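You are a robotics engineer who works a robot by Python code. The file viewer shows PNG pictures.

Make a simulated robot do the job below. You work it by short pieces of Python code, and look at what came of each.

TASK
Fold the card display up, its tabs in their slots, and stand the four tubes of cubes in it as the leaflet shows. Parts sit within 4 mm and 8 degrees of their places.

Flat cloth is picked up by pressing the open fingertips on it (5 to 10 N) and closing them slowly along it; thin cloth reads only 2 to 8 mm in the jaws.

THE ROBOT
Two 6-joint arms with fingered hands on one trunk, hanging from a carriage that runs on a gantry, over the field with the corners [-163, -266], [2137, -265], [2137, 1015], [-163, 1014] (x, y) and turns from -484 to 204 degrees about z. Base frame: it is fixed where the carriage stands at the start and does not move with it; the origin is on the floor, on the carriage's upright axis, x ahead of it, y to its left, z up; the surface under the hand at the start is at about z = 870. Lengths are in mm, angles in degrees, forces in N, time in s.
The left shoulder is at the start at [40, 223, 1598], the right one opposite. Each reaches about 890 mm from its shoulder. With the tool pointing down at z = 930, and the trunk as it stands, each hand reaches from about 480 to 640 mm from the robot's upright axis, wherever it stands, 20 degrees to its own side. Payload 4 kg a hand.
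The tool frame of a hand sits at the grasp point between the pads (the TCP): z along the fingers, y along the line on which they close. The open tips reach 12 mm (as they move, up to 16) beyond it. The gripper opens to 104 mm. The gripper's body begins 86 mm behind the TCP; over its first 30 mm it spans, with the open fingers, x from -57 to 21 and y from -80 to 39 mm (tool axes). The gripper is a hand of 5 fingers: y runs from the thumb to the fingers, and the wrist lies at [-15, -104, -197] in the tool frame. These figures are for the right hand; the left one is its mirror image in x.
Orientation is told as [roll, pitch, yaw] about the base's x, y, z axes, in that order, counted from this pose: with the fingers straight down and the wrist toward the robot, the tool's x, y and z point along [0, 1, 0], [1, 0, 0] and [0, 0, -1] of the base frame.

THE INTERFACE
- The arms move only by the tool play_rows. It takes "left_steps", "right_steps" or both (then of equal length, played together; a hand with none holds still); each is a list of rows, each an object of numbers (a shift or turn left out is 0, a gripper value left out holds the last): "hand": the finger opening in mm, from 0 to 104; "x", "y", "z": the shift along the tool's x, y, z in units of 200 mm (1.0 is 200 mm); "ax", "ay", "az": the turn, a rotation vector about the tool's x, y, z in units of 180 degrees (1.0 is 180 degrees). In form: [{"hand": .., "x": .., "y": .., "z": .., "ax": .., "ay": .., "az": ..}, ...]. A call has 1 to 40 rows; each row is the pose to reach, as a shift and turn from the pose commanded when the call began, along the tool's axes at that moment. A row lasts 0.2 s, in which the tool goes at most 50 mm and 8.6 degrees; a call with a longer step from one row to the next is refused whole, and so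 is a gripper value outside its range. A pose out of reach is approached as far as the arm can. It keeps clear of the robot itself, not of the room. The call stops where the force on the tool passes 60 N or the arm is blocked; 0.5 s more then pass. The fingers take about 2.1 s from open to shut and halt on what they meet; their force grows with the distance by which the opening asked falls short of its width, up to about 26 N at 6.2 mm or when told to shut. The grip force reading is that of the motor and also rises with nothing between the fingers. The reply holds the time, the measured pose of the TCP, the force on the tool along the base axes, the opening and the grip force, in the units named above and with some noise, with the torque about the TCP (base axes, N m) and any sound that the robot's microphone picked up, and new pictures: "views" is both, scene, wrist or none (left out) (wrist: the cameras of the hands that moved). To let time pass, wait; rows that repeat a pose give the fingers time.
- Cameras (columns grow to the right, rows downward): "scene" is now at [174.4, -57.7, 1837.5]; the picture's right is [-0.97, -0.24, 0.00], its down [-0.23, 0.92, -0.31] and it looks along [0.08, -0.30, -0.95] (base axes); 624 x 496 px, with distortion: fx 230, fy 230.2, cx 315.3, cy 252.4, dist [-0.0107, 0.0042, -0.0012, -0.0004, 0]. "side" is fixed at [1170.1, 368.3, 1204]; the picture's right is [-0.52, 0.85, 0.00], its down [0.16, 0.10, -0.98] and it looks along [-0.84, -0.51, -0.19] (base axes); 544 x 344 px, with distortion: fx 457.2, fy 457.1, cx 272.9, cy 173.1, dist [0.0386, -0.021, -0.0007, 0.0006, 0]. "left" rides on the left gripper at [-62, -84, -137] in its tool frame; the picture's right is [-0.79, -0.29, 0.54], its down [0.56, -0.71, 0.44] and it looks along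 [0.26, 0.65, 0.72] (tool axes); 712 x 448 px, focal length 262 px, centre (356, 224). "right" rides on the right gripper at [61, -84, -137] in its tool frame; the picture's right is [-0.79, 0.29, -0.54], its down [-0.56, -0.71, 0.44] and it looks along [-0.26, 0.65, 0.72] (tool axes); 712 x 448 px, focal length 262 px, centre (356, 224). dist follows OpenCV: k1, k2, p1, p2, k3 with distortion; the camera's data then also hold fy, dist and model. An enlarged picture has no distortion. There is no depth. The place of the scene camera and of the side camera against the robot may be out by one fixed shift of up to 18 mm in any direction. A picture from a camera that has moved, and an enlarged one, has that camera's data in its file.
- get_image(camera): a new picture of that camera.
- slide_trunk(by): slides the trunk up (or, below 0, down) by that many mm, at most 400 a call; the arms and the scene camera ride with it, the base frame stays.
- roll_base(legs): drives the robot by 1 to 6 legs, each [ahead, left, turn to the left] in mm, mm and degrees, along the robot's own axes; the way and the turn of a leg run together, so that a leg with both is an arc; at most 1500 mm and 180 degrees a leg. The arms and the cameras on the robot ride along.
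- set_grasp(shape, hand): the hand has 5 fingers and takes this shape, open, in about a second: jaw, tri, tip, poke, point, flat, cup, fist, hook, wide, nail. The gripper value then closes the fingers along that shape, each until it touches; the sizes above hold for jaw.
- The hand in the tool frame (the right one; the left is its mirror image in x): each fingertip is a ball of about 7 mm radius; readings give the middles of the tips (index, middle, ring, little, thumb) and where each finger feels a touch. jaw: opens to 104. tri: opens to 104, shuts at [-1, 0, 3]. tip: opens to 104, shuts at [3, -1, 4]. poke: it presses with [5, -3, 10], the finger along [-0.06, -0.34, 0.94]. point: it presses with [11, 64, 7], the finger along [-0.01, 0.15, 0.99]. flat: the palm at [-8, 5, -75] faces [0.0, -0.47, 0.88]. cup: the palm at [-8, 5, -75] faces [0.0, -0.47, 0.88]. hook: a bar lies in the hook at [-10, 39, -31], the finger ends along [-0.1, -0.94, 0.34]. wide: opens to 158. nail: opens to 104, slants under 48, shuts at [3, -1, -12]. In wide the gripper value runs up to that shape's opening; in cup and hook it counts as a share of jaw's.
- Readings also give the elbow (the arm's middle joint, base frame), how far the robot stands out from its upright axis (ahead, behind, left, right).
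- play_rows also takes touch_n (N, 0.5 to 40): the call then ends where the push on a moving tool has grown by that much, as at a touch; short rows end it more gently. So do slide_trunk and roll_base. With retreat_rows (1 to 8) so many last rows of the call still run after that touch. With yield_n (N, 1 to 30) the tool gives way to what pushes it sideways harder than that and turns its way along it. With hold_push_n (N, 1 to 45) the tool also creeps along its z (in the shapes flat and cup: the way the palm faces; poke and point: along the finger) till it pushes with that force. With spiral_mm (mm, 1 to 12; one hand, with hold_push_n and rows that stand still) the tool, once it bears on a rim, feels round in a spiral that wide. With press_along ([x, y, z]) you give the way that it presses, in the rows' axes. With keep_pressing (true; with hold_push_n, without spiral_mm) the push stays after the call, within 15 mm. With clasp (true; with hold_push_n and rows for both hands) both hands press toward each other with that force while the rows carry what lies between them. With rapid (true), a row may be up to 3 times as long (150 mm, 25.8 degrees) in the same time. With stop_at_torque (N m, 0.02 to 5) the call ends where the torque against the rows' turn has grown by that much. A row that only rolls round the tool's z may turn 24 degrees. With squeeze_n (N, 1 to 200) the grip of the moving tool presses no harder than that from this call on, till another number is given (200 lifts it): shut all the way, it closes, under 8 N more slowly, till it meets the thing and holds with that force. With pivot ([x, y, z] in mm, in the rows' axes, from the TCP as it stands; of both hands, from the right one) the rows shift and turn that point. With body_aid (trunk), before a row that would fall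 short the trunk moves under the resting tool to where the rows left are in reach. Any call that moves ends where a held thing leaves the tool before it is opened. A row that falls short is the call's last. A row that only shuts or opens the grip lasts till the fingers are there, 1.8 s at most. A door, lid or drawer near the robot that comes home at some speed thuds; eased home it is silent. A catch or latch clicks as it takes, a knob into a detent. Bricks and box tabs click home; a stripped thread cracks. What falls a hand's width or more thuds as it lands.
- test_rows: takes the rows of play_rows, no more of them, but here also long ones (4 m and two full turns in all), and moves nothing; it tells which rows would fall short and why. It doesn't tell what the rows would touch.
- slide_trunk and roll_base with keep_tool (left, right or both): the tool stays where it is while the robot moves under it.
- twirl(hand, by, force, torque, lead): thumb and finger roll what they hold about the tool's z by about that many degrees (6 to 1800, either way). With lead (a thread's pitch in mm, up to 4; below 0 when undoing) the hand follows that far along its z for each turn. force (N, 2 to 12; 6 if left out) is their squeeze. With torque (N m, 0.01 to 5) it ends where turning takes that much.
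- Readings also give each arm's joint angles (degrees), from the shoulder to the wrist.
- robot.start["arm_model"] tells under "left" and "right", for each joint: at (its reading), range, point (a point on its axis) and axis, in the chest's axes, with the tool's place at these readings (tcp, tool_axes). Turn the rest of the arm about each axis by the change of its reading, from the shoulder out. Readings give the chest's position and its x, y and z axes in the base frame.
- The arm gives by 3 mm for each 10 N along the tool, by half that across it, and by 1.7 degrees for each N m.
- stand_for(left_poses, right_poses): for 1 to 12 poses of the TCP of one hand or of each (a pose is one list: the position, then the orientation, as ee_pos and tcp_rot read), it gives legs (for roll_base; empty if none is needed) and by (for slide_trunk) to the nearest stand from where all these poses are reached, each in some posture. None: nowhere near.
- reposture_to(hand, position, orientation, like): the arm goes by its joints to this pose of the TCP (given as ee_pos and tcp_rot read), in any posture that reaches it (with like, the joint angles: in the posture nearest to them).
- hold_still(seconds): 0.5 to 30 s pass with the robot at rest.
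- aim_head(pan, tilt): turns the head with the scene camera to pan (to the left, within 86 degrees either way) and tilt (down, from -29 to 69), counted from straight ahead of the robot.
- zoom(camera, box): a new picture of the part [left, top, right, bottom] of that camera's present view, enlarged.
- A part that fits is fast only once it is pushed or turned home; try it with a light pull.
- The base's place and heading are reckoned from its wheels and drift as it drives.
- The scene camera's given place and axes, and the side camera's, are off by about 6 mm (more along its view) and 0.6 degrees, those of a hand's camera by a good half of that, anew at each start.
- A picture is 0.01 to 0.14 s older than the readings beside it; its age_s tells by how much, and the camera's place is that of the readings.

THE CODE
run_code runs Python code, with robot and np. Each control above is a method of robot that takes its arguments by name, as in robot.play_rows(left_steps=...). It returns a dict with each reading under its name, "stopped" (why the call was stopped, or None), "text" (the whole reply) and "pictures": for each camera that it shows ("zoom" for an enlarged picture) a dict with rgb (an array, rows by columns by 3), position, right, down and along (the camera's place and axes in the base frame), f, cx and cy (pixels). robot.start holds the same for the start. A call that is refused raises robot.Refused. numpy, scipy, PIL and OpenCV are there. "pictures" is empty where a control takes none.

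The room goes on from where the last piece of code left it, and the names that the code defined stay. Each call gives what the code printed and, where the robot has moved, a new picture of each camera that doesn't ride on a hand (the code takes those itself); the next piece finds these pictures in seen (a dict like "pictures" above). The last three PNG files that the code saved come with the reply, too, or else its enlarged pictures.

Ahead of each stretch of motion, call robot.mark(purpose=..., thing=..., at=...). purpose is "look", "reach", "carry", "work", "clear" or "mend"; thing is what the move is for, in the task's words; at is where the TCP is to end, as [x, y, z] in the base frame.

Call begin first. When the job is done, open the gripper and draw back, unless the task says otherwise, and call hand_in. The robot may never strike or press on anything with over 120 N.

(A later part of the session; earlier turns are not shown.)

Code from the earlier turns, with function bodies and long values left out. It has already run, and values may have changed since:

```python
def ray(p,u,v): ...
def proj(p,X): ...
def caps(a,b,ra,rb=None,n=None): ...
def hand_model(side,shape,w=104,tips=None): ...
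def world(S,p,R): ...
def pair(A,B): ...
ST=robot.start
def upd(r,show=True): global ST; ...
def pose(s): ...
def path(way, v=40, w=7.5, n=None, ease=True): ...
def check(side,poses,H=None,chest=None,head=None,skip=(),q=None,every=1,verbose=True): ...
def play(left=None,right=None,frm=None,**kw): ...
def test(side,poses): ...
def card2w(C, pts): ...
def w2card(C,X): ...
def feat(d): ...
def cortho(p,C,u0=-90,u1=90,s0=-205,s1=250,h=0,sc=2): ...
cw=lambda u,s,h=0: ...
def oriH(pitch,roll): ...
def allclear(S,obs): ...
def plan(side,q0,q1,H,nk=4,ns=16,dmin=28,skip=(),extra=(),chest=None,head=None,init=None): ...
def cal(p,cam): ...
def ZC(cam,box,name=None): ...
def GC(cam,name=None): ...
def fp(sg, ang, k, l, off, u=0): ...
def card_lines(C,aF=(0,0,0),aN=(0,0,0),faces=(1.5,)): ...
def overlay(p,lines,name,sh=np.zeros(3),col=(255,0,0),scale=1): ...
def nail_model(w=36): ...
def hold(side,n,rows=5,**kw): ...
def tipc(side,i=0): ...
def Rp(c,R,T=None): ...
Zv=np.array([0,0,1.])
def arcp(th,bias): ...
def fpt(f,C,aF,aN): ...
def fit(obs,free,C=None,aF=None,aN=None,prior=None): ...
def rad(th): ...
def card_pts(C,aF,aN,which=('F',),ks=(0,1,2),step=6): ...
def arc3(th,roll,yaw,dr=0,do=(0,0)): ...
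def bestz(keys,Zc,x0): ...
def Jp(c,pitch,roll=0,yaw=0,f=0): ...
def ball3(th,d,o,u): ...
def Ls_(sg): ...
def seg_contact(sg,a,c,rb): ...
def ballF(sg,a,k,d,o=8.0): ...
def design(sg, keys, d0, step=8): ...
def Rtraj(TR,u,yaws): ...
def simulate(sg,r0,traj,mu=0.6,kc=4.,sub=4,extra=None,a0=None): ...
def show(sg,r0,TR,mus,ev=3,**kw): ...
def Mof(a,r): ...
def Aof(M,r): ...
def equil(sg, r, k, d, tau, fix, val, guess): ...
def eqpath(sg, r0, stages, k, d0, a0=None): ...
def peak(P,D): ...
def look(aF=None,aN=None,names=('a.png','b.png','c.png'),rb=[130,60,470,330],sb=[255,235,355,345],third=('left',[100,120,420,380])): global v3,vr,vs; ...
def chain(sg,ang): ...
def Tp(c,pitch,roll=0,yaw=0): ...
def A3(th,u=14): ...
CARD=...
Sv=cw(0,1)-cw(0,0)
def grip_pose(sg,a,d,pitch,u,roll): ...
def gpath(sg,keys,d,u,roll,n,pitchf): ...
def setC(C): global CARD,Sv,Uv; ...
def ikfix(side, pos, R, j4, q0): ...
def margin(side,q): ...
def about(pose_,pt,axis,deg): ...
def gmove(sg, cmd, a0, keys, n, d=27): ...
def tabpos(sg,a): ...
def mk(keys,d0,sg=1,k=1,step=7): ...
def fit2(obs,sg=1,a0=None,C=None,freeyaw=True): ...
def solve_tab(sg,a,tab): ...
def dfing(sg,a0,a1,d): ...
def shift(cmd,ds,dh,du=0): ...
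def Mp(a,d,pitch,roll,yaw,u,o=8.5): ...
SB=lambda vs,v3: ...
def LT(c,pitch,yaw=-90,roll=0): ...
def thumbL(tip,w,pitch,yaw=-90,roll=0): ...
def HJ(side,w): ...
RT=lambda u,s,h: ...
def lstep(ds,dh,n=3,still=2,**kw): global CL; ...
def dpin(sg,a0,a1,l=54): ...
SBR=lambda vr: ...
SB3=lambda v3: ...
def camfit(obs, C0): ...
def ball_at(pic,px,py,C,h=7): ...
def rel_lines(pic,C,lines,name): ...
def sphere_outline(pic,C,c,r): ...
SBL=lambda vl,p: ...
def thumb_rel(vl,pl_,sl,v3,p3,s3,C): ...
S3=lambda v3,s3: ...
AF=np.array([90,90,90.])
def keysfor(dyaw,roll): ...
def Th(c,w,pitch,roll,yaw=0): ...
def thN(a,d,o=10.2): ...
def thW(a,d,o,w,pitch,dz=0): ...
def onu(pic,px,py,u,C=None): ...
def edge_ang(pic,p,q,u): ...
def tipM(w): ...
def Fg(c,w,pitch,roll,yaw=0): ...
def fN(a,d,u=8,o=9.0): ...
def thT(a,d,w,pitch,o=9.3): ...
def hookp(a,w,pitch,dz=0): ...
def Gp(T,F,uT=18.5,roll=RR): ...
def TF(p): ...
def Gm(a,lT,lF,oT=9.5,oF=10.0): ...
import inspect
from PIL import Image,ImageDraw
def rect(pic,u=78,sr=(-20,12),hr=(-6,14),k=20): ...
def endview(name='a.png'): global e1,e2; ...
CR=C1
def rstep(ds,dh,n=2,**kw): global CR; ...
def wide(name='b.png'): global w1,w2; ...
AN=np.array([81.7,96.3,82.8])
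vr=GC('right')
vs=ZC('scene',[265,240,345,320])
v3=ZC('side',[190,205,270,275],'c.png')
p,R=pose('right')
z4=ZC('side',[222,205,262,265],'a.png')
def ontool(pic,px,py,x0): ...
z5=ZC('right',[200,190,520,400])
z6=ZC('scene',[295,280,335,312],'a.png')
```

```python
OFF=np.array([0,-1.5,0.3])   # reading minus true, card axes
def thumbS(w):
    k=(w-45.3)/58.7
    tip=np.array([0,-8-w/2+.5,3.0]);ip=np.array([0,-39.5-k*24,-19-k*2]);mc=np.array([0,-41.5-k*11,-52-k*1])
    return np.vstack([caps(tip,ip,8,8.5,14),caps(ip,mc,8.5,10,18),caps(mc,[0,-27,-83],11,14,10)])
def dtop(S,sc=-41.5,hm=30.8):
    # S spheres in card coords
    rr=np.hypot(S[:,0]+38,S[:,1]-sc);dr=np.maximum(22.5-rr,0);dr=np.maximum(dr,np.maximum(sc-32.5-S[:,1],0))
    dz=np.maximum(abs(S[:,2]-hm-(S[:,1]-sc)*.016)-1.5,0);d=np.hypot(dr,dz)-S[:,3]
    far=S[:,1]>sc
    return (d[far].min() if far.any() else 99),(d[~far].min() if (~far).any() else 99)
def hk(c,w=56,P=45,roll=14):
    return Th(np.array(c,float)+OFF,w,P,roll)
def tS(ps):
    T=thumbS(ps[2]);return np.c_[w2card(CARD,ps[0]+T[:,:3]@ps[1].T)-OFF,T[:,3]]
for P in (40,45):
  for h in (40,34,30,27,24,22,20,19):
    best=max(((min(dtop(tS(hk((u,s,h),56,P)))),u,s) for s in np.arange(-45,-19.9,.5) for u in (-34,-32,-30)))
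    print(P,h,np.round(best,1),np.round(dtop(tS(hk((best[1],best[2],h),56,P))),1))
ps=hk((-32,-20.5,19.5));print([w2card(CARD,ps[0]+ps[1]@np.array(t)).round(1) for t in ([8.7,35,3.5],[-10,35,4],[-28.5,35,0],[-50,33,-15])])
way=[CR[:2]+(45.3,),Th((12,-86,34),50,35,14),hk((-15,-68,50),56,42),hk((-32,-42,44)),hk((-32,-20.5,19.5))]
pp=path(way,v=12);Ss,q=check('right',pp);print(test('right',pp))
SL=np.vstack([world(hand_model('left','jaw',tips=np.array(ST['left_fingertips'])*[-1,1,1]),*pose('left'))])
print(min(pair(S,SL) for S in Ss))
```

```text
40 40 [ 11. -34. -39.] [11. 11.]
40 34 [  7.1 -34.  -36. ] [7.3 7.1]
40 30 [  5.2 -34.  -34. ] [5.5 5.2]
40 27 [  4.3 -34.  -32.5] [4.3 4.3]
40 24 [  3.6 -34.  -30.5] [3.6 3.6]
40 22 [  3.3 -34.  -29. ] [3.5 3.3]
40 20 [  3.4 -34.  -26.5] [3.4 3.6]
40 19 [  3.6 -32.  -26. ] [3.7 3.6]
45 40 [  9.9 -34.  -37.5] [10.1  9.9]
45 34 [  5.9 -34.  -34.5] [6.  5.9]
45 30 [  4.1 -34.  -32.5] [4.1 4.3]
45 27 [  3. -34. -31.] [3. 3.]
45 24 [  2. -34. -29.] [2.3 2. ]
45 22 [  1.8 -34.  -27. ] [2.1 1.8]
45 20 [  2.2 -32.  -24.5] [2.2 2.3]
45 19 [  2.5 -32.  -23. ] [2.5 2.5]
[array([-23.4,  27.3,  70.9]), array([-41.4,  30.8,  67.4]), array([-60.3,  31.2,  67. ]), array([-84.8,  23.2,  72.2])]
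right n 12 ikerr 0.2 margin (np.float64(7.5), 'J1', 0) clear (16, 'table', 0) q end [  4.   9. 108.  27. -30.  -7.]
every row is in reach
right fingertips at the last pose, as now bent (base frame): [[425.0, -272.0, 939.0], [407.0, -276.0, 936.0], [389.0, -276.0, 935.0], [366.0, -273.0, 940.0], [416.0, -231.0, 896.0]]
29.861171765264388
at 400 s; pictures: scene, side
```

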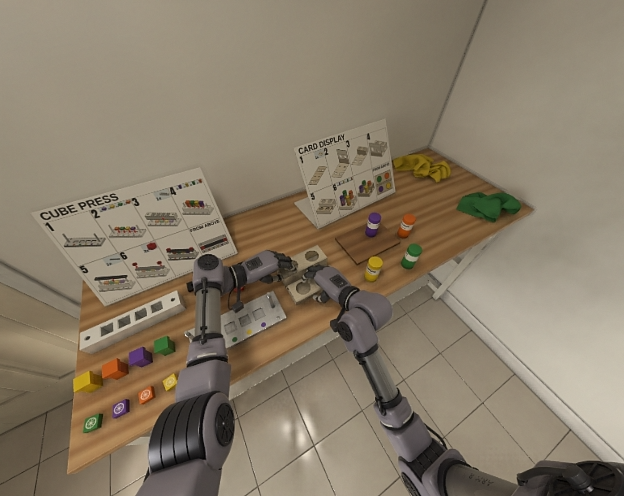

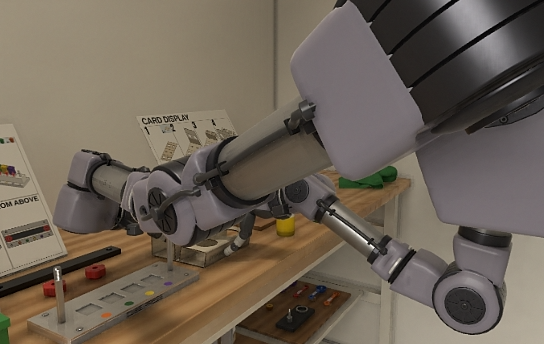

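```python
robot.mark(purpose='mend',thing='low box of the card display, clicked in leaning',at=[float(v) for v in hk((-33,-37,38))[0]])
r=hold('left',29,rows=4)
way=[CR[:2]+(45.3,),Th((17,-86,26),50,33,14),Th((5,-82,46),56,38,14),hk((-20,-60,50),56,43),hk((-32,-42,45)),hk((-33,-37,38))]
pp=path(way,v=16)
print(test('right',pp)[:60])
r=play(right=pp+[pp[-1]],frm={'right':CR[:2]});CR=pp[-1]
print([tipc('right',i).round(1) for i in range(5)])
def thumbview():
    global v3,vs,vr
    p,R=pose('right');T=thumbS(ST['right_gripper_width']);W=p+T[:,:3]@R.T-(Sv*OFF[1]+Zv*OFF[2])
    LL=card_lines(CARD,AF,AN)
    v3=ZC('side',[200,205,260,255]);vs=ZC('scene',[300,258,340,290]);vr=ZC('right',[250,170,490,330])
    for pic,nm in ((v3,'a.png'),(vs,'b.png'),(vr,'c.png')):
        I=Image.fromarray(pic['rgb']);d=ImageDraw.Draw(I)
        for i in (0,13,31):
            c=proj(pic,W[i])[0];rr=T[i,3]*pic['f']/np.linalg.norm(W[i]-pic['position']);d.ellipse([c[0]-rr,c[1]-rr,c[0]+rr,c[1]+rr],outline=(0,255,255))
        an=np.radians(np.arange(0,361,30)+15);H=card2w(CARD,np.c_[-38+23.3*np.cos(an),-41.5+23.3*np.sin(an),32.3+0*an]);d.line([tuple(x) for x in proj(pic,H)],fill=(255,0,0))
        I.save(nm)
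thumbview()
```

```text
t 401.4 stopped: stopped in row 4 (left hand): the held thing left the tool; the commanded pose is now the measured one
  L [508.5, -260.6, 923.8] [-0.4, -37.9, -178.2] F [0.0, 0.2, 7.0] M [0.08, 0.2, -0.01] w 19.3 ff 5.4
  R [464.0, -188.8, 902.4] [14.0, -29.8, -88.5] F [0.8, -0.2, 1.4] M [-0.01, 0.0, -0.02] w 45.8 ff 0.0
  | left_mean force: [5.02, 2.91, 25.9]
  | left_touch: [[-10.0, 20.2, 11.7], -, -, -, [0.1, -13.9, -11.0]]
  | right_mean force: [-0.01, 0.36, 2.67]
  | right_touch: [-, [-14.0, 29.7, 12.3], [-31.8, 30.3, 7.9], -, -]
  | left joints allow a turn about the tool's z of: [0.0, -10.0]
  | stopped in row 4 (left hand): the held thing left the tool; the commanded pose is now the measured one
every row is in reach
right fingertips at the last pose, as 
t 404.2 stopped: None
  L [508.8, -260.6, 923.4] [-0.3, -37.7, -178.4] F [-0.6, 0.9, 5.8] M [0.09, 0.2, -0.04] w 19.2 ff 5.3
  R [413.0, -233.1, 937.8] [13.7, -44.8, -88.3] F [-0.1, -0.4, 0.7] M [0.02, -0.02, 0.0] w 54.4 ff 0.1
  | left_touch: [[-9.6, 20.9, 12.3], -, [30.5, 4.3, -0.3], -, [-0.3, -12.9, -10.8]]
  | right joints allow a turn about the tool's z of: [60.0, -140.0]
[array([-23.6,   9.4,  87.1]), array([-41.3,  12.9,  85.3]), array([-61.8,  14.3,  84.9]), array([-85.6,   8.7,  88.7]), array([-33.3, -39.3,  37.8])]
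at 404 s; pictures: scene, side, a.png, b.png, c.png
```

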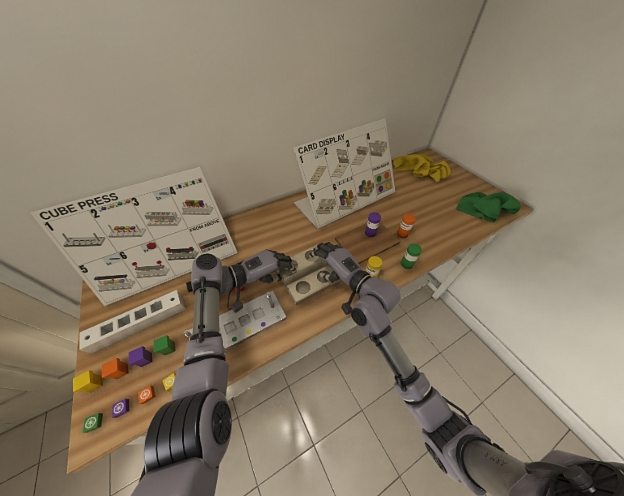

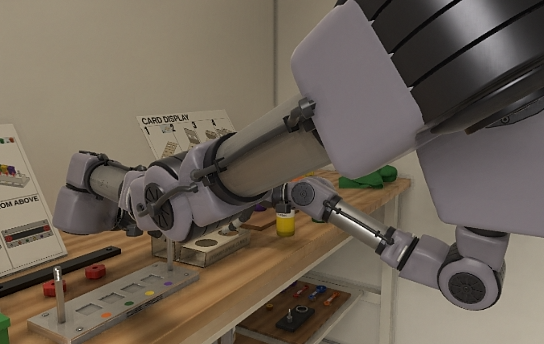

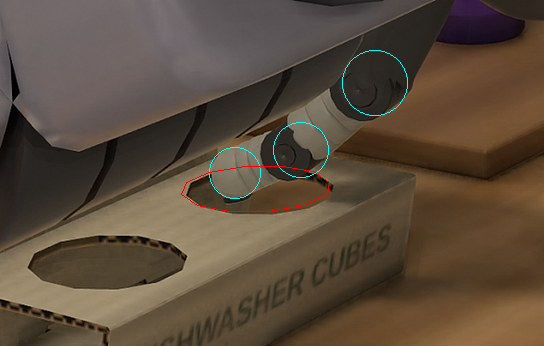

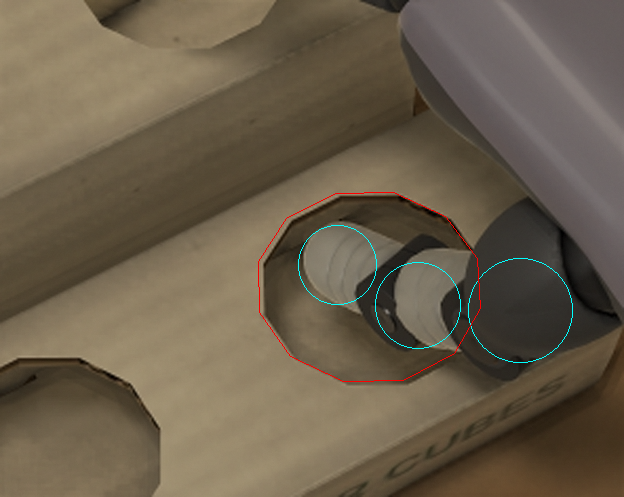

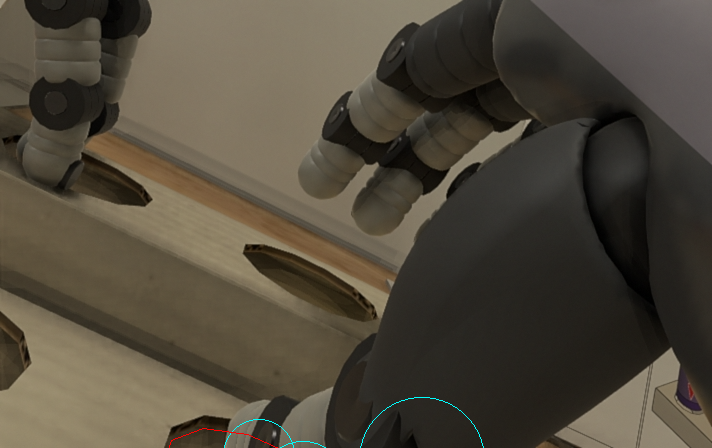

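```python
r=hold('left',23,rows=6)
print([tipc('left',i).round(1) for i in range(5)])
p,R=pose('left');F=np.array(r['left_ft_force']);M=np.array(r['left_moment'])*1000
print('cop',w2card(CARD,p+np.array([-M[1]/F[2],M[0]/F[2],0])).round(1))
vs=ZC('scene',[265,240,345,320]);overlay(vs,card_lines(CARD,AF,AN),'b.png')
wide('a.png')
```

```text
t 405.6 stopped: None
  L [510.0, -262.9, 921.2] [-0.2, -38.6, -179.0] F [4.8, 6.5, 22.4] M [0.18, 0.65, -0.22] w 18.9 ff 5.1
  R [414.3, -233.0, 937.2] [13.7, -44.8, -88.2] F [-0.9, -0.3, 0.1] M [-0.01, -0.01, 0.02] w 54.4 ff 0.1
  | left_mean force: [3.76, 4.96, 19.11]
  | left_touch: [[-10.7, 23.7, 12.3], -, [28.5, 9.0, -1.5], -, -]
  | right_mean force: [0.09, 0.03, 0.2]
  | left joints allow a turn about the tool's z of: [0.0, -10.0]
[array([40.6,  8.7, 59.5]), array([49.6, 27.3, 54.8]), array([52.8, 42.9, 54.2]), array([60.6, 60.7, 64.4]), array([70.6, 15. , 38.9])]
cop [33.8  7.4 48.2]
at 406 s; pictures: scene, side, b.png, a.png
```

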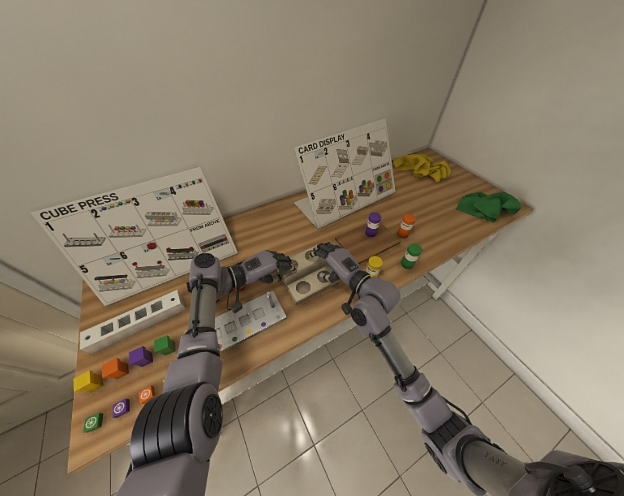

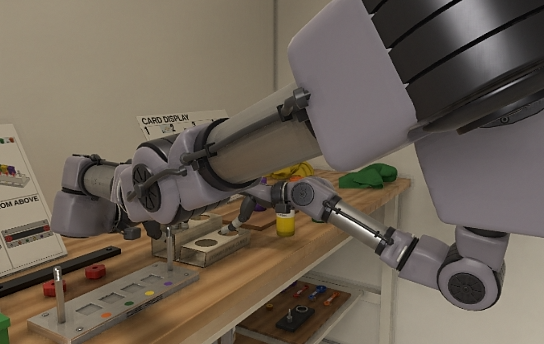

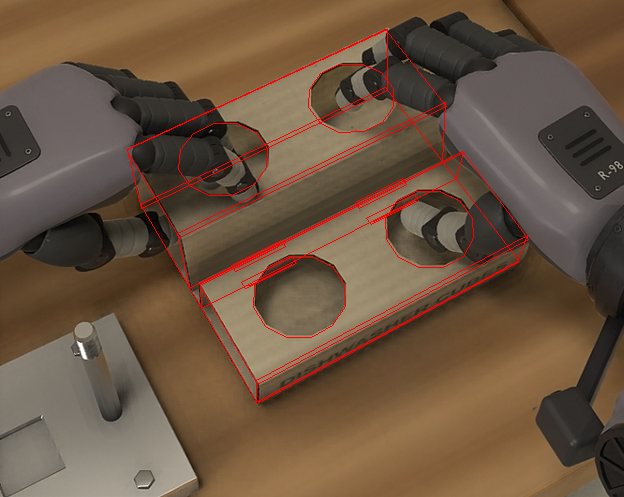

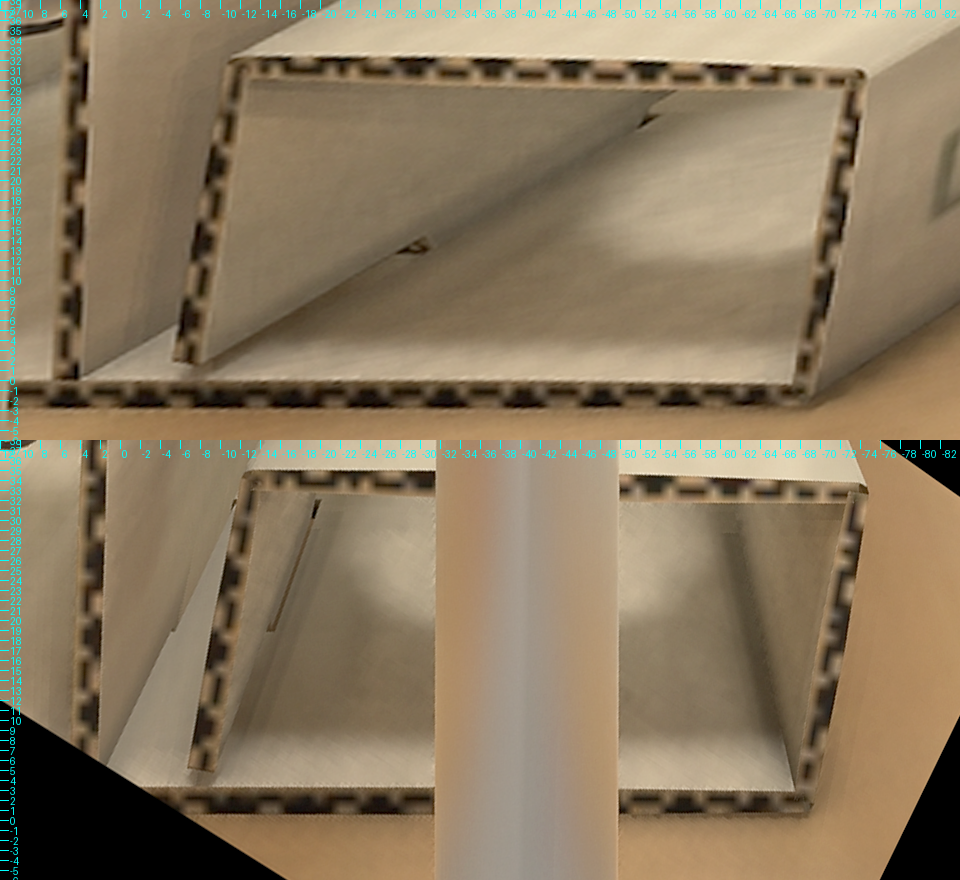

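```python
way=[CR]+[hk(c) for c in ((-34,-34.5,34),(-34,-31,27.3),(-34,-27,22.3),(-32.5,-23.5,19.7),(-32,-20.3,19.5))]
pp=[a[:2]+(None,) for a in path(way,v=4)]
robot.mark(purpose='mend',thing='low box of the card display: hook the top to lift its tabs',at=[float(v) for v in pp[-1][0]])
r=play(right=pp+[pp[-1]],frm={'right':CR[:2]},touch_n=6);CR=pp[-1]
print([tipc('right',i).round(1) for i in range(5)])
thumbview()
```

```text
t 407.9 stopped: None
  L [509.8, -263.1, 921.2] [-0.2, -38.6, -179.0] F [4.2, 6.3, 23.0] M [0.17, 0.65, -0.23] w 18.9 ff 5.1
  R [415.5, -250.1, 919.8] [13.7, -44.8, -88.2] F [-0.4, 0.3, -0.5] M [0.0, -0.01, 0.0] w 54.4 ff 0.1
  | left_touch: [[-10.7, 24.6, 12.5], -, [29.4, 8.2, -2.3], -, -]
  | right joints allow a turn about the tool's z of: [60.0, -150.0]
[array([-21.5,  26.4,  69.1]), array([-39.2,  30. ,  67.3]), array([-59.7,  31.4,  66.9]), array([-83.5,  25.8,  70.7]), array([-31.2, -22.3,  19.8])]
at 408 s; pictures: scene, side, a.png, b.png, c.png
```

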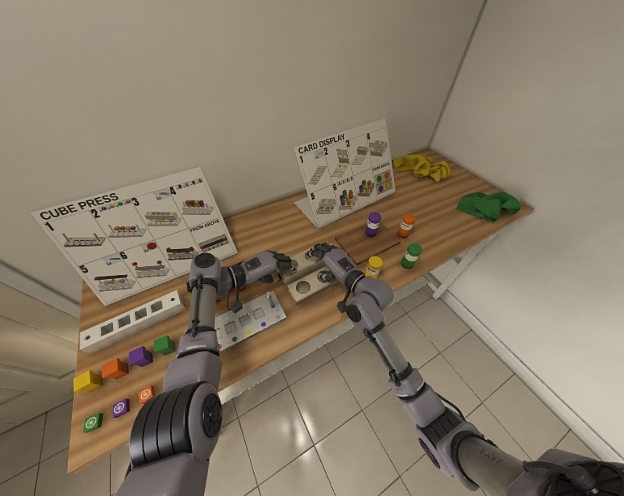

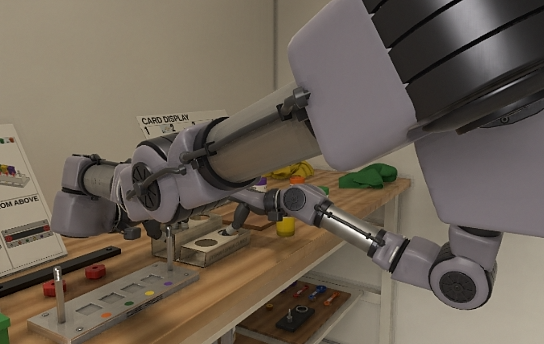

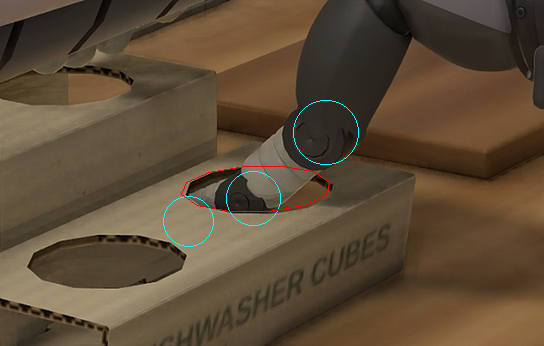

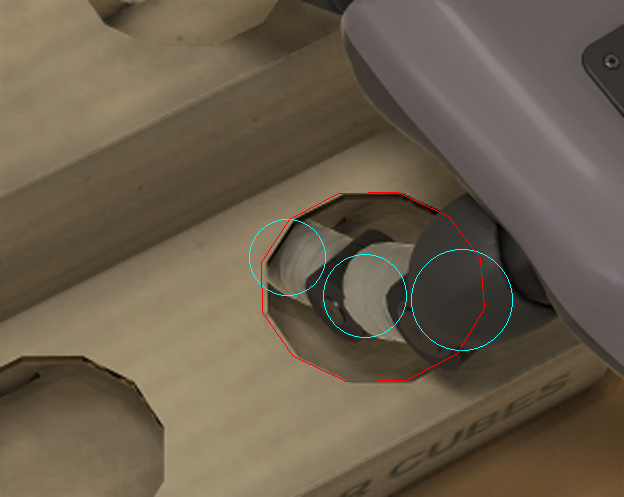

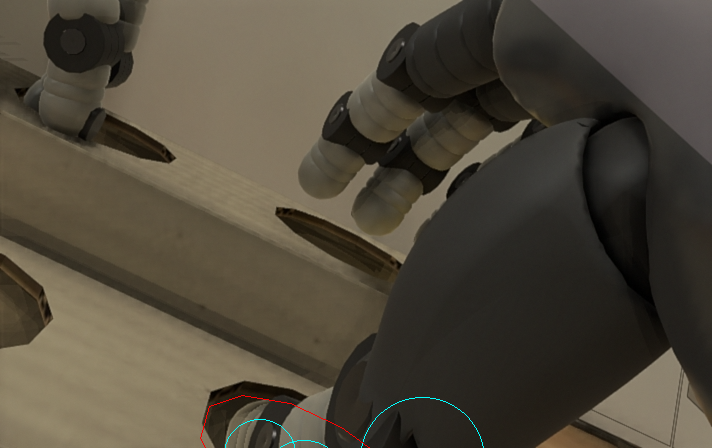

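```python
r=rstep(1.0,8.0,5)
wide('a.png')
v3=ZC('side',[165,215,260,280],'b.png')
```

```text
t 409.4 stopped: None
  L [509.7, -263.3, 921.1] [-0.2, -38.6, -178.9] F [3.2, 5.9, 21.6] M [0.17, 0.63, -0.22] w 18.9 ff 4.9
  R [416.4, -250.6, 928.1] [13.8, -44.8, -88.1] F [0.1, -0.7, -0.7] M [0.0, 0.0, 0.0] w 55.6 ff 0.1
  | left_touch: [[-10.5, 24.2, 12.2], -, [29.4, 8.3, -2.4], -, -]
  | right joints allow a turn about the tool's z of: [60.0, -150.0]
[array([-38.3,  30.6,  75.6]), array([-58.8,  32. ,  75.2]), array([-30. , -22.7,  27.6])] [ 414.4 -251.9  928.1] None
at 409 s; pictures: scene, side, a.png, b.png
```

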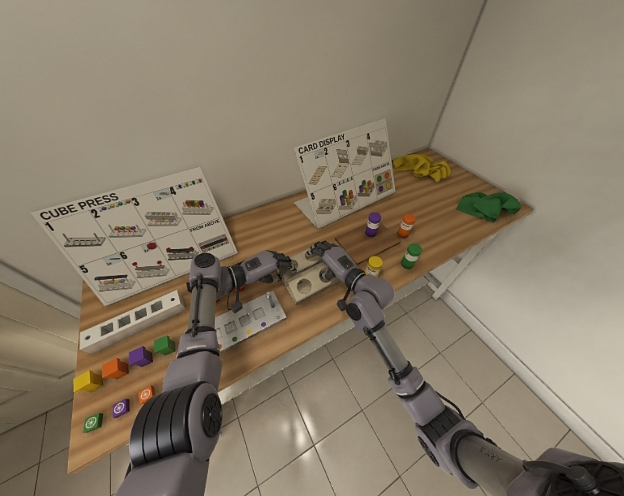

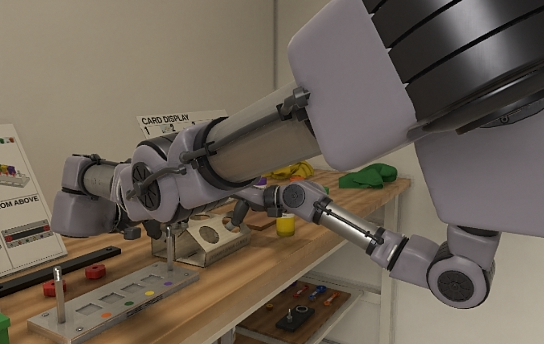

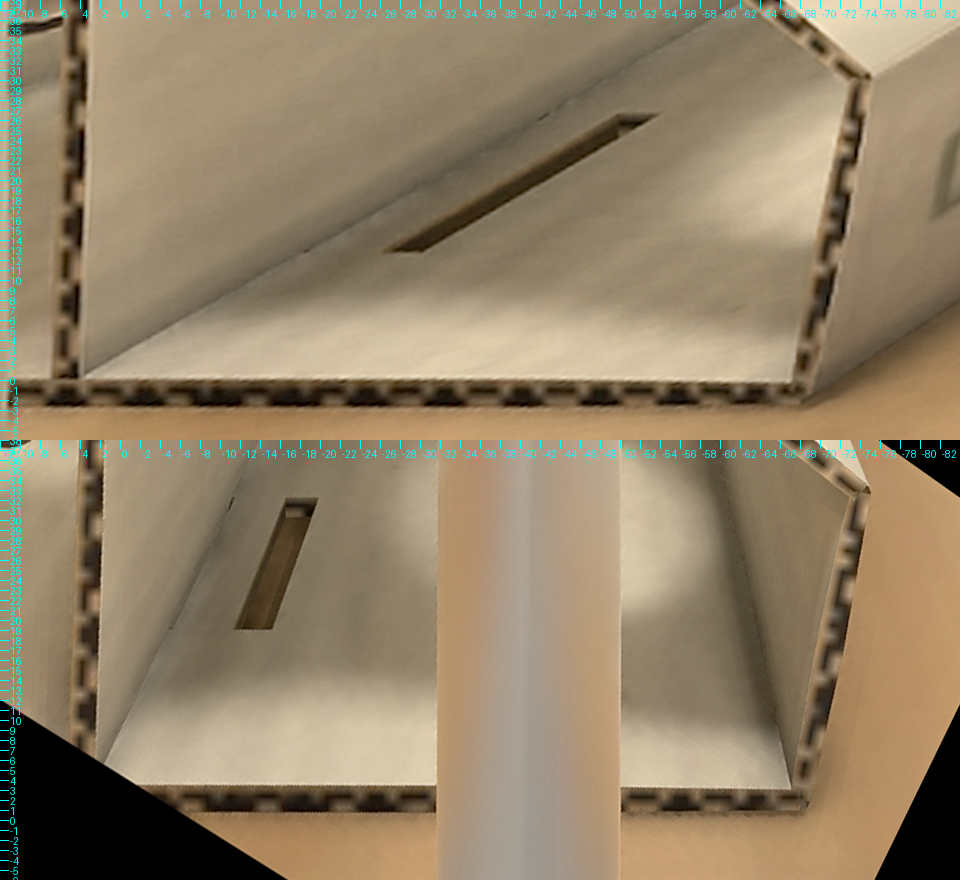

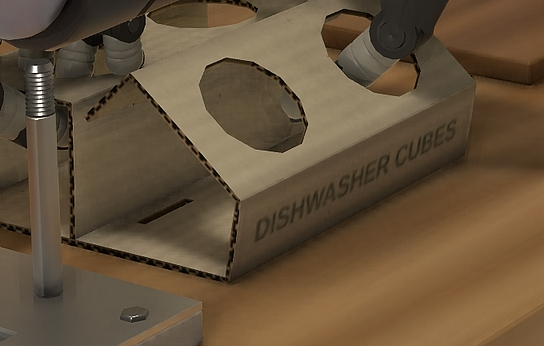

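```python
w1=ZC('side',[160,205,225,272])
Image.fromarray(rect(w1,sr=(-100,16),hr=(-6,76),k=8)).save('a.png')
def dflap(S,a,uc=-38):
    # distance of spheres (card coords) to low top panel with holes, inner wall, outer wall; near / far part of the top
    P,D=chain(-1,a);out=[]
    for k,L in ((0,32),(1,62),(2,33.5)):
        d,n=D[k];x=S[:,1:3]-P[k];l=x@d;o=x@n
        dl=np.maximum(np.maximum(-l,l-L),0);du=np.maximum(abs(S[:,0])-78,0);dp=np.hypot(dl,du)
        if k==1: dp=np.maximum(dp,np.maximum(22.5-np.hypot(abs(S[:,0])-38,l-31),0))
        dd=np.hypot(dp,np.maximum(abs(o)-1.5,0))-S[:,3]
        if k==1: out+=[dd[l<31].min() if (l<31).any() else 99,dd[l>=31].min() if (l>=31).any() else 99]
        else: out.append(dd.min())
    return np.array(out)
def hS(ps):
    H=hand_model('right','jaw',ps[2] or 56);return np.c_[w2card(CARD,ps[0]+H[:,:3]@ps[1].T)-OFF,H[:,3]]
for a5 in (60,64,68): print(a5,dflap(tS(CR[:2]+(56,)),[80.5,a5,82]).round(1),dflap(hS(CR[:2]+(56,)),[80.5,a5,82]).round(1))
for c in [(-31,-19.3,27.5),(-32,-26,27),(-33,-32,26),(-33,-38,25),(-33,-44,25),(-33,-48,27),(-33,-54,31),(-33,-62,37),(-33,-72,44),(-33,-85,50)]:
    S=tS(hk(c));a4=80.5
    while dflap(S,[a4,64,82])[1]<0 and a4>30: a4-=.5
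    print(c,a4,dflap(S,[a4,64,82]).round(1),dflap(hS(hk(c)),[a4,64,82]).round(1),'at 60',dflap(S,[60,64,82]).round(1))
```

```text
60 [18.4  8.1 15.7 16.6] [23.2 59.4  6.3 14.8]
64 [18.4  8.5 16.  13.7] [23.2 26.6  6.8 14.4]
68 [18.4  8.9 13.5 11. ] [23.2 13.2  6.7 12.6]
(-31, -19.3, 27.5) 80.5 [18.4  9.3 15.1 13.7] [23.2 26.9  7.2 14.4] at 60 [27.9 99.  -3.8  3.9]
(-32, -26, 27) 80.5 [13.5  5.4 18.2 18.9] [18.8  9.2 12.6 19.7] at 60 [23.3 19.7  1.9 10.5]
(-33, -32, 26) 80.5 [ 8.6  0.8 22.4 23.9] [14.4  5.9 24.2 24.8] at 60 [18.5  6.2  5.6 16.6]
(-33, -38, 25) 72.0 [ 7.7  0.  34.6 29.7] [13.5  5.  27.7 21.9] at 60 [13.7  5.4 10.9 22.7]
(-33, -44, 25) 64.0 [ 7.5  0.2 24.7 33. ] [13.5  5.4 25.4 17.6] at 60 [ 9.6  2.1 17.2 28.5]
(-33, -48, 27) 62.0 [ 7.3  0.  25.  33.1] [13.7  6.  26.8 16.3] at 60 [ 8.3  1.1 21.3 31.6]
(-33, -54, 31) 60.5 [ 7.2  0.1 30.8 33.8] [13.9  6.7 28.1 15.3] at 60 [ 7.5  0.3 28.2 33.4]
(-33, -62, 37) 65.0 [ 7.7  0.1 49.1 33.1] [11.6  3.9 23.2 16.5] at 60 [ 9.7  2.3 37.8 32. ]
(-33, -72, 44) 80.5 [ 5.9  0.7 99.  43.6] [ 6.9  2.1 17.8 17.7] at 60 [12.4  4.1 49.7 30.4]
(-33, -85, 50) 80.5 [14.4 13.1 99.  54. ] [15.7 14.5 24.1 24.8] at 60 [15.2  7.7 66.1 34.9]
at 409 s; pictures: a.png
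```

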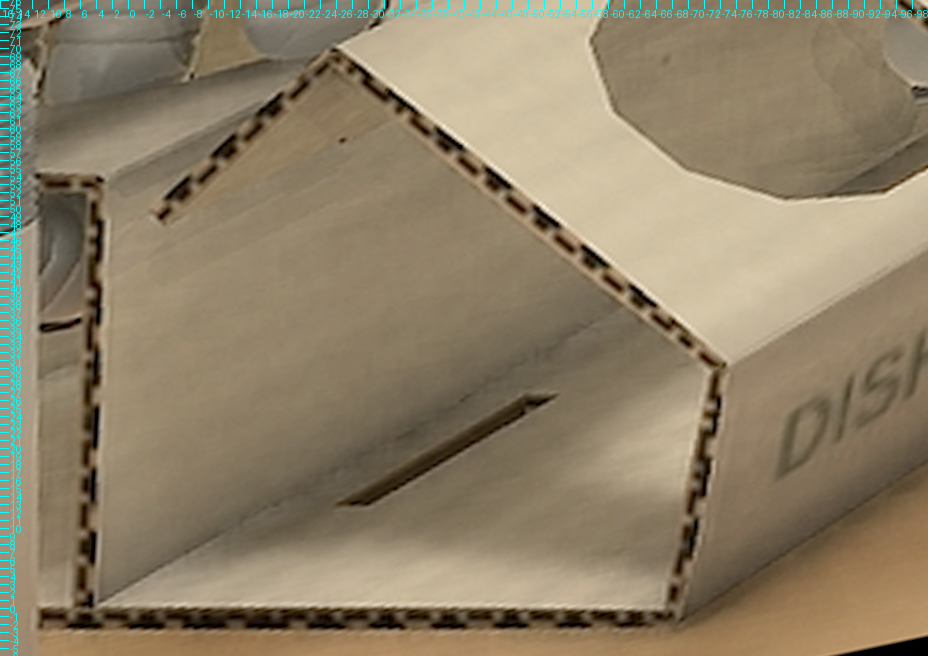

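```python
AN=np.array([80.5,60,82.5])
way=[CR[:2]+(56,)]+[hk(c) for c in ((-33,-32,26),(-33,-44,24),(-33,-51,26),(-33,-57,30.5),(-33,-67,39),(-30,-82,49))]+[hk((-10,-108,52),50,43)]
pp=path(way,v=8)
for a in pp[::2]: print(TF(a)[0].round(),dflap(tS(a),[58,60,82]).round(),dflap(hS(a),[58,60,82]).round(),dflap(hS(a),[80,60,82]).round())
Ss,q=check('right',pp);t=test('right',pp);print(t[:80])
if 'every row' in t:
    robot.mark(purpose='mend',thing='low flap of the card display: draw the outer wall back',at=[float(v) for v in pp[-1][0]])
    r=play(right=pp,frm={'right':CR[:2]});CR=pp[-1]
    w1=ZC('side',[160,200,230,272])
    Image.fromarray(rect(w1,sr=(-110,16),hr=(-6,90),k=7)).save('a.png')
    v3=ZC('side',[165,205,270,280],'b.png')
```

```text
[-32. -25.  27.] [26. 24. -5.  2.] [31. 48. -7.  1.] [21.  9.  8. 18.]
[-33. -40.  25.] [14.  6.  7. 17.] [20.  8.  3. 15.] [10.  2. 24. 20.]
[-33. -54.  27.] [ 6. -1. 21. 31.] [13.  5. 22. 13.] [ 3. -5. 15. 12.]
[-33. -66.  37.] [10.  2. 34. 33.] [14.  6. 21. 12.] [ 3. -4. 13. 12.]
[-32. -77.  47.] [14.  4. 44. 29.] [15.  5. 25. 16.] [10.  6. 16. 16.]
[-27. -90.  50.] [16.  6. 62. 35.] [17.  8. 17. 13.] [17. 16. 19. 20.]
[ -18. -102.   51.] [21. 15. 75. 43.] [23. 17.  9.  7.] [26. 26. 25. 26.]
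[ -10. -110.   52.] [26. 22. 83. 49.] [28. 24.  5.  5.] [33. 32. 29. 32.]
right n 15 ikerr 0.2 margin (np.float64(16.2), 'J1', 14) clear (21, 'table', 2) q end [ -9.   6. 127.  19. -38.  -0.]
every row is in reach
right fingertips at the last pose, as now bent (base frame
t 412.7 stopped: None
  L [509.0, -263.6, 921.9] [-0.1, -38.7, -178.8] F [4.8, 4.9, 21.3] M [0.17, 0.61, -0.17] w 18.9 ff 5.2
  R [434.1, -159.8, 949.7] [14.0, -43.3, -88.6] F [-0.8, 0.5, 1.0] M [0.0, 0.04, -0.01] w 49.7 ff 0.0
  | left_touch: [[-11.6, 23.8, 11.9], -, [29.2, 7.6, -1.7], -, -]
  | right joints allow a turn about the tool's z of: [30.0, -140.0]
at 413 s; pictures: scene, side, a.png, b.png
```

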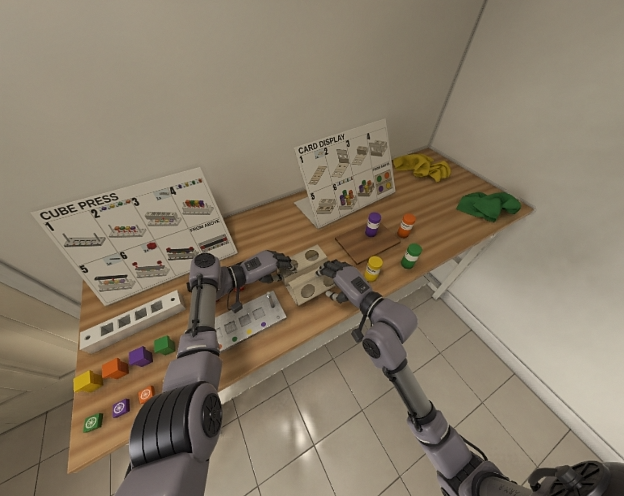

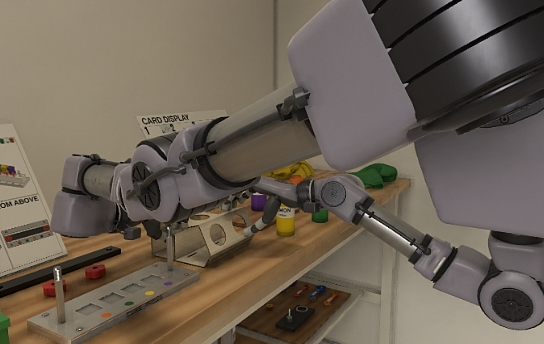

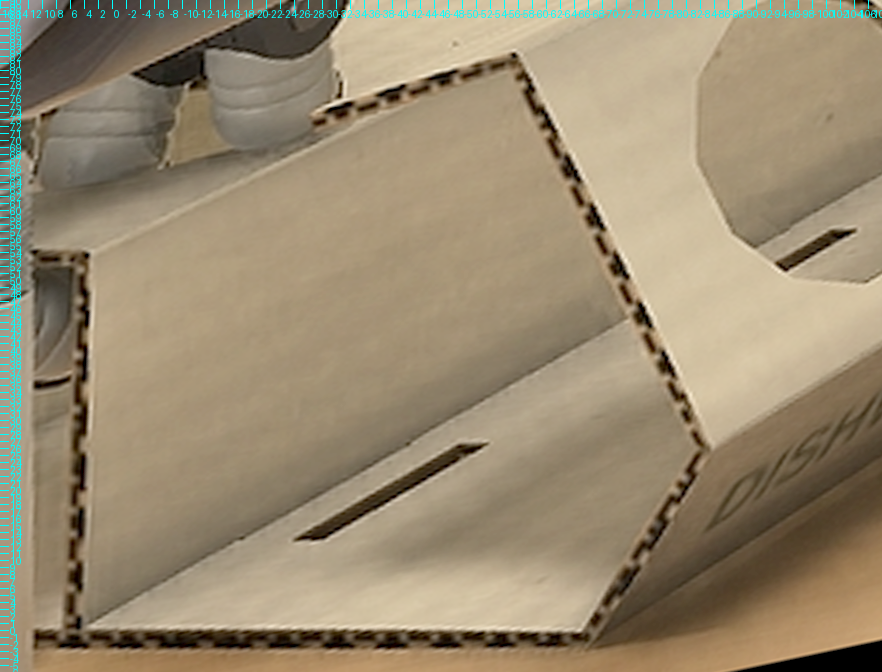

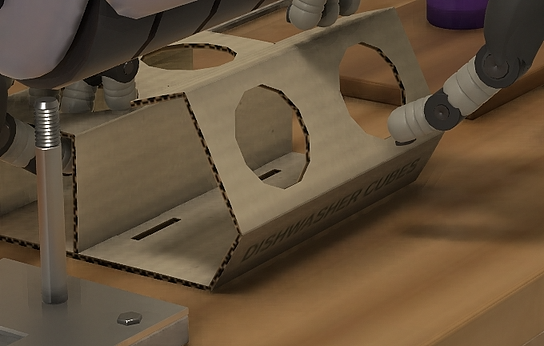

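```python
AN=np.array([59,57.5,80.8])
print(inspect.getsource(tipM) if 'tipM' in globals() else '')
GW=44.0
g=Gp((-88.8-1.5,24.3),(-32-1.5,41.2));print(g[2],TF(g),np.degrees(np.arcsin(-(g[1][:,2]@Sv)*-1)))
def FF(s,h,P=21,u=9.5,w=GW): return Fg(np.array([u,s,h])+OFF,w,P,14)
print([tipc('right',i).round(1) for i in range(5)])
way=[CR,FF(-58.5,91.5,39,-12),FF(-47.3,82.5,33,0),FF(-38.4,72,27,7),FF(-38.9,57.6,23),FF(-39.9,47.7),FF(-39,43.6),FF(-32.5,43)]
pp=path(way,v=7,w=3)
for a in pp: print([x.round(1) for x in TF(a)],round(a[2],1))
Ss,q=check('right',pp);t=test('right',pp);print(t[:200])
print(min(pair(S,SL) for S in Ss))
```

```text
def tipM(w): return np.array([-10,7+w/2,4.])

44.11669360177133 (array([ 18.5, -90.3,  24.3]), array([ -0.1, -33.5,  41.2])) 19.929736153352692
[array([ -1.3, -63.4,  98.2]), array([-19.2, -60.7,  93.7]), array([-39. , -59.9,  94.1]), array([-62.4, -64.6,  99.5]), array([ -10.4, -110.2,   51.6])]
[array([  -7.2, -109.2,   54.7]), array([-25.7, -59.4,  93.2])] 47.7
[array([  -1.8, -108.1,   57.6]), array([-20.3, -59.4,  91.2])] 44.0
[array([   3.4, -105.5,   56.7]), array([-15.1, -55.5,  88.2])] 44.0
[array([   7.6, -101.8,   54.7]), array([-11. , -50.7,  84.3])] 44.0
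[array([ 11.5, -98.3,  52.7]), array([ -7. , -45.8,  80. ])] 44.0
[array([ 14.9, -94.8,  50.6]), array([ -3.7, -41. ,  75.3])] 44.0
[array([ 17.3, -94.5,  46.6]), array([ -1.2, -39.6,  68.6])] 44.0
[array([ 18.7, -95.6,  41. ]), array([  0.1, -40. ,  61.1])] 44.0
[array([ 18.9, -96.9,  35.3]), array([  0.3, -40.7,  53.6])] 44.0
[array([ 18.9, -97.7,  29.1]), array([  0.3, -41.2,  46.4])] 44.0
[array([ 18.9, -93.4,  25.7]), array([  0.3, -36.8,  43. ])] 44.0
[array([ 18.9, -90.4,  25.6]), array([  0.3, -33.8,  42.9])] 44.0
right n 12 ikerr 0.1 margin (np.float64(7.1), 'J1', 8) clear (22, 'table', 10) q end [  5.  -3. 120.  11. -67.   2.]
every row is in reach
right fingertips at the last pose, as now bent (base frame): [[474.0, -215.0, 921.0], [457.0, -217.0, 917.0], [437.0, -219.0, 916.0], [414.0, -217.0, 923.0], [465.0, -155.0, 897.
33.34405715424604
at 413 s; pictures: scene, side
```

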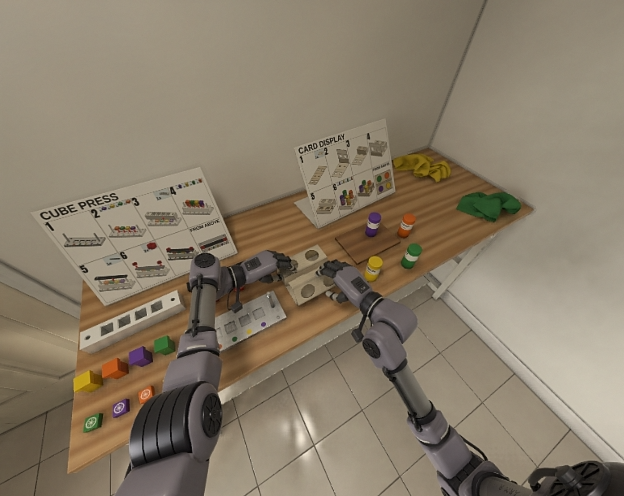

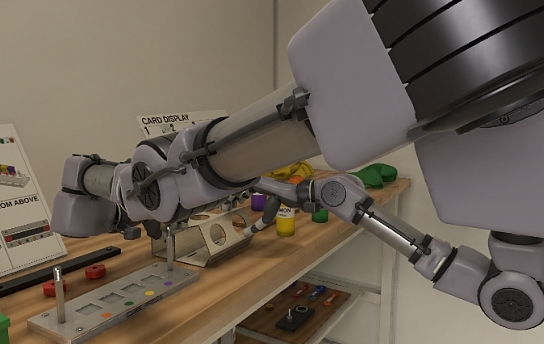

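```python
way=[CR,FF(-58.5,91.5,39,-12),FF(-47.3,82.5,33,0),FF(-38.4,72,27,7),FF(-38.9,57.6,23),FF(-39.9,47.7),FF(-39.8,44.6)]
pp=[a[:2]+(GW,) for a in path(way,v=6,w=2.5)]
robot.mark(purpose='work',thing='low flap of the card display: fold the top down',at=[float(v) for v in pp[-1][0]])
r=play(right=pp+[pp[-1]],frm={'right':CR[:2]});CR=pp[-1][:2]+(None,)
print([tipc('right',i).round(1) for i in range(5)])
def sidev(name='a.png'):
    global w1
    w1=ZC('side',[170,232,220,272])
    Image.fromarray(rect(w1,sr=(-92,10),hr=(-5,44),k=12)).save(name)
sidev()
v3=ZC('side',[165,205,270,280],'b.png')
```

```text
t 416.0 stopped: None
  L [508.8, -263.9, 921.8] [-0.3, -38.7, -178.9] F [4.1, 7.5, 23.0] M [0.17, 0.66, -0.28] w 19.0 ff 5.4
  R [463.9, -179.3, 916.4] [13.6, -21.3, -88.6] F [-0.3, -5.7, 3.8] M [-0.1, 0.08, 0.07] w 44.4 ff 0.0
  | left_touch: [[-11.1, 25.0, 12.0], -, [29.1, 8.3, -2.6], -, -]
  | right_touch: [-, [-14.8, 29.1, 12.2], [-31.3, 28.2, 7.1], -, -]
  | right joints allow a turn about the tool's z of: [10.0, -110.0]
[array([ 26.6, -41.6,  51.1]), array([  9.8, -38.4,  48.8]), array([ -8.5, -39.7,  47.1]), array([-32.1, -40.7,  53.8]), array([ 19.8, -96. ,  29.3])]
at 416 s; pictures: scene, side, a.png, b.png
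```

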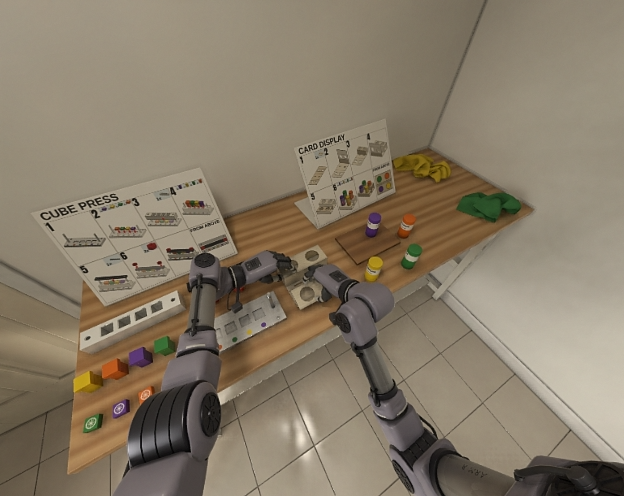

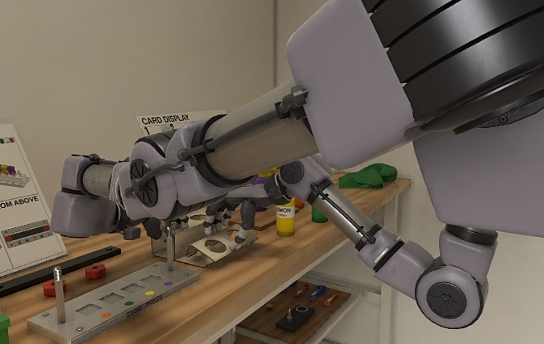

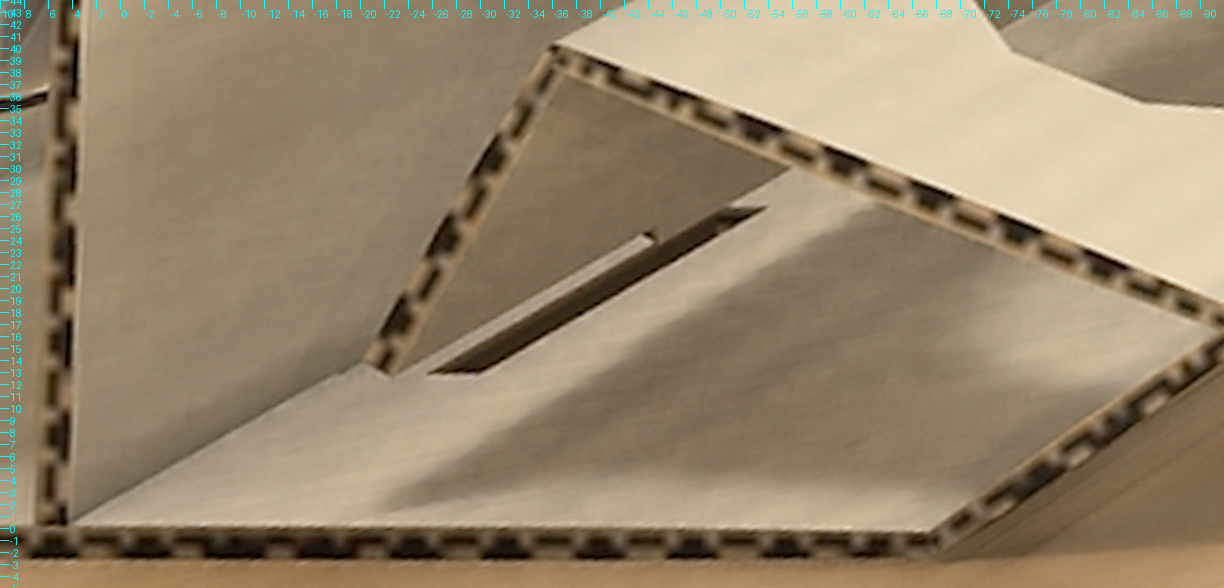

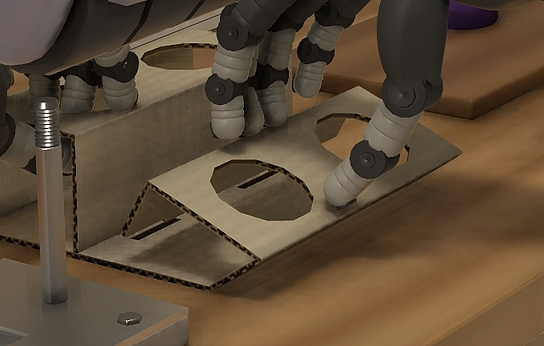

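```python
r=upd(robot.hold_still(seconds=0.5))
print([tipc('right',i).round(1) for i in range(5)],CR[0],TF(CR[:2]+(GW,)))
w1=ZC('side',[170,228,225,272])
Image.fromarray(rect(w1,sr=(-104,10),hr=(-5,50),k=10)).save('a.png')
vs=ZC('scene',[285,258,335,305],'b.png')
vr=ZC('right',[200,130,520,400],'c.png')
```

```text
t 416.6 stopped: None
  L [508.8, -264.0, 921.8] [-0.3, -38.7, -178.9] F [4.7, 7.7, 21.4] M [0.17, 0.61, -0.26] w 19.0 ff 5.1
  R [463.9, -179.4, 916.4] [13.6, -21.3, -88.6] F [-0.8, -5.7, 2.5] M [-0.14, 0.09, 0.07] w 44.0 ff 0.1
  | left_mean force: [4.66, 6.63, 21.78]
  | left_touch: [[-10.6, 25.3, 12.5], -, [29.0, 7.8, -1.9], -, -]
  | right_mean force: [-0.76, -5.13, 3.41]
  | right_touch: [-, [-12.7, 26.7, 12.2], [-32.0, 27.7, 7.8], -, -]
[array([ 26.6, -41.5,  51.1]), array([  9.5, -39.4,  48.7]), array([ -9.3, -39. ,  47. ]), array([-32.1, -40.6,  53.8]), array([ 19.8, -95.9,  29.3])] [ 463.5 -177.2  913.4] (array([ 18.9, -97.7,  27.2]), array([  0.3, -41.1,  44.5]))
at 417 s; pictures: scene, side, a.png, b.png, c.png
```

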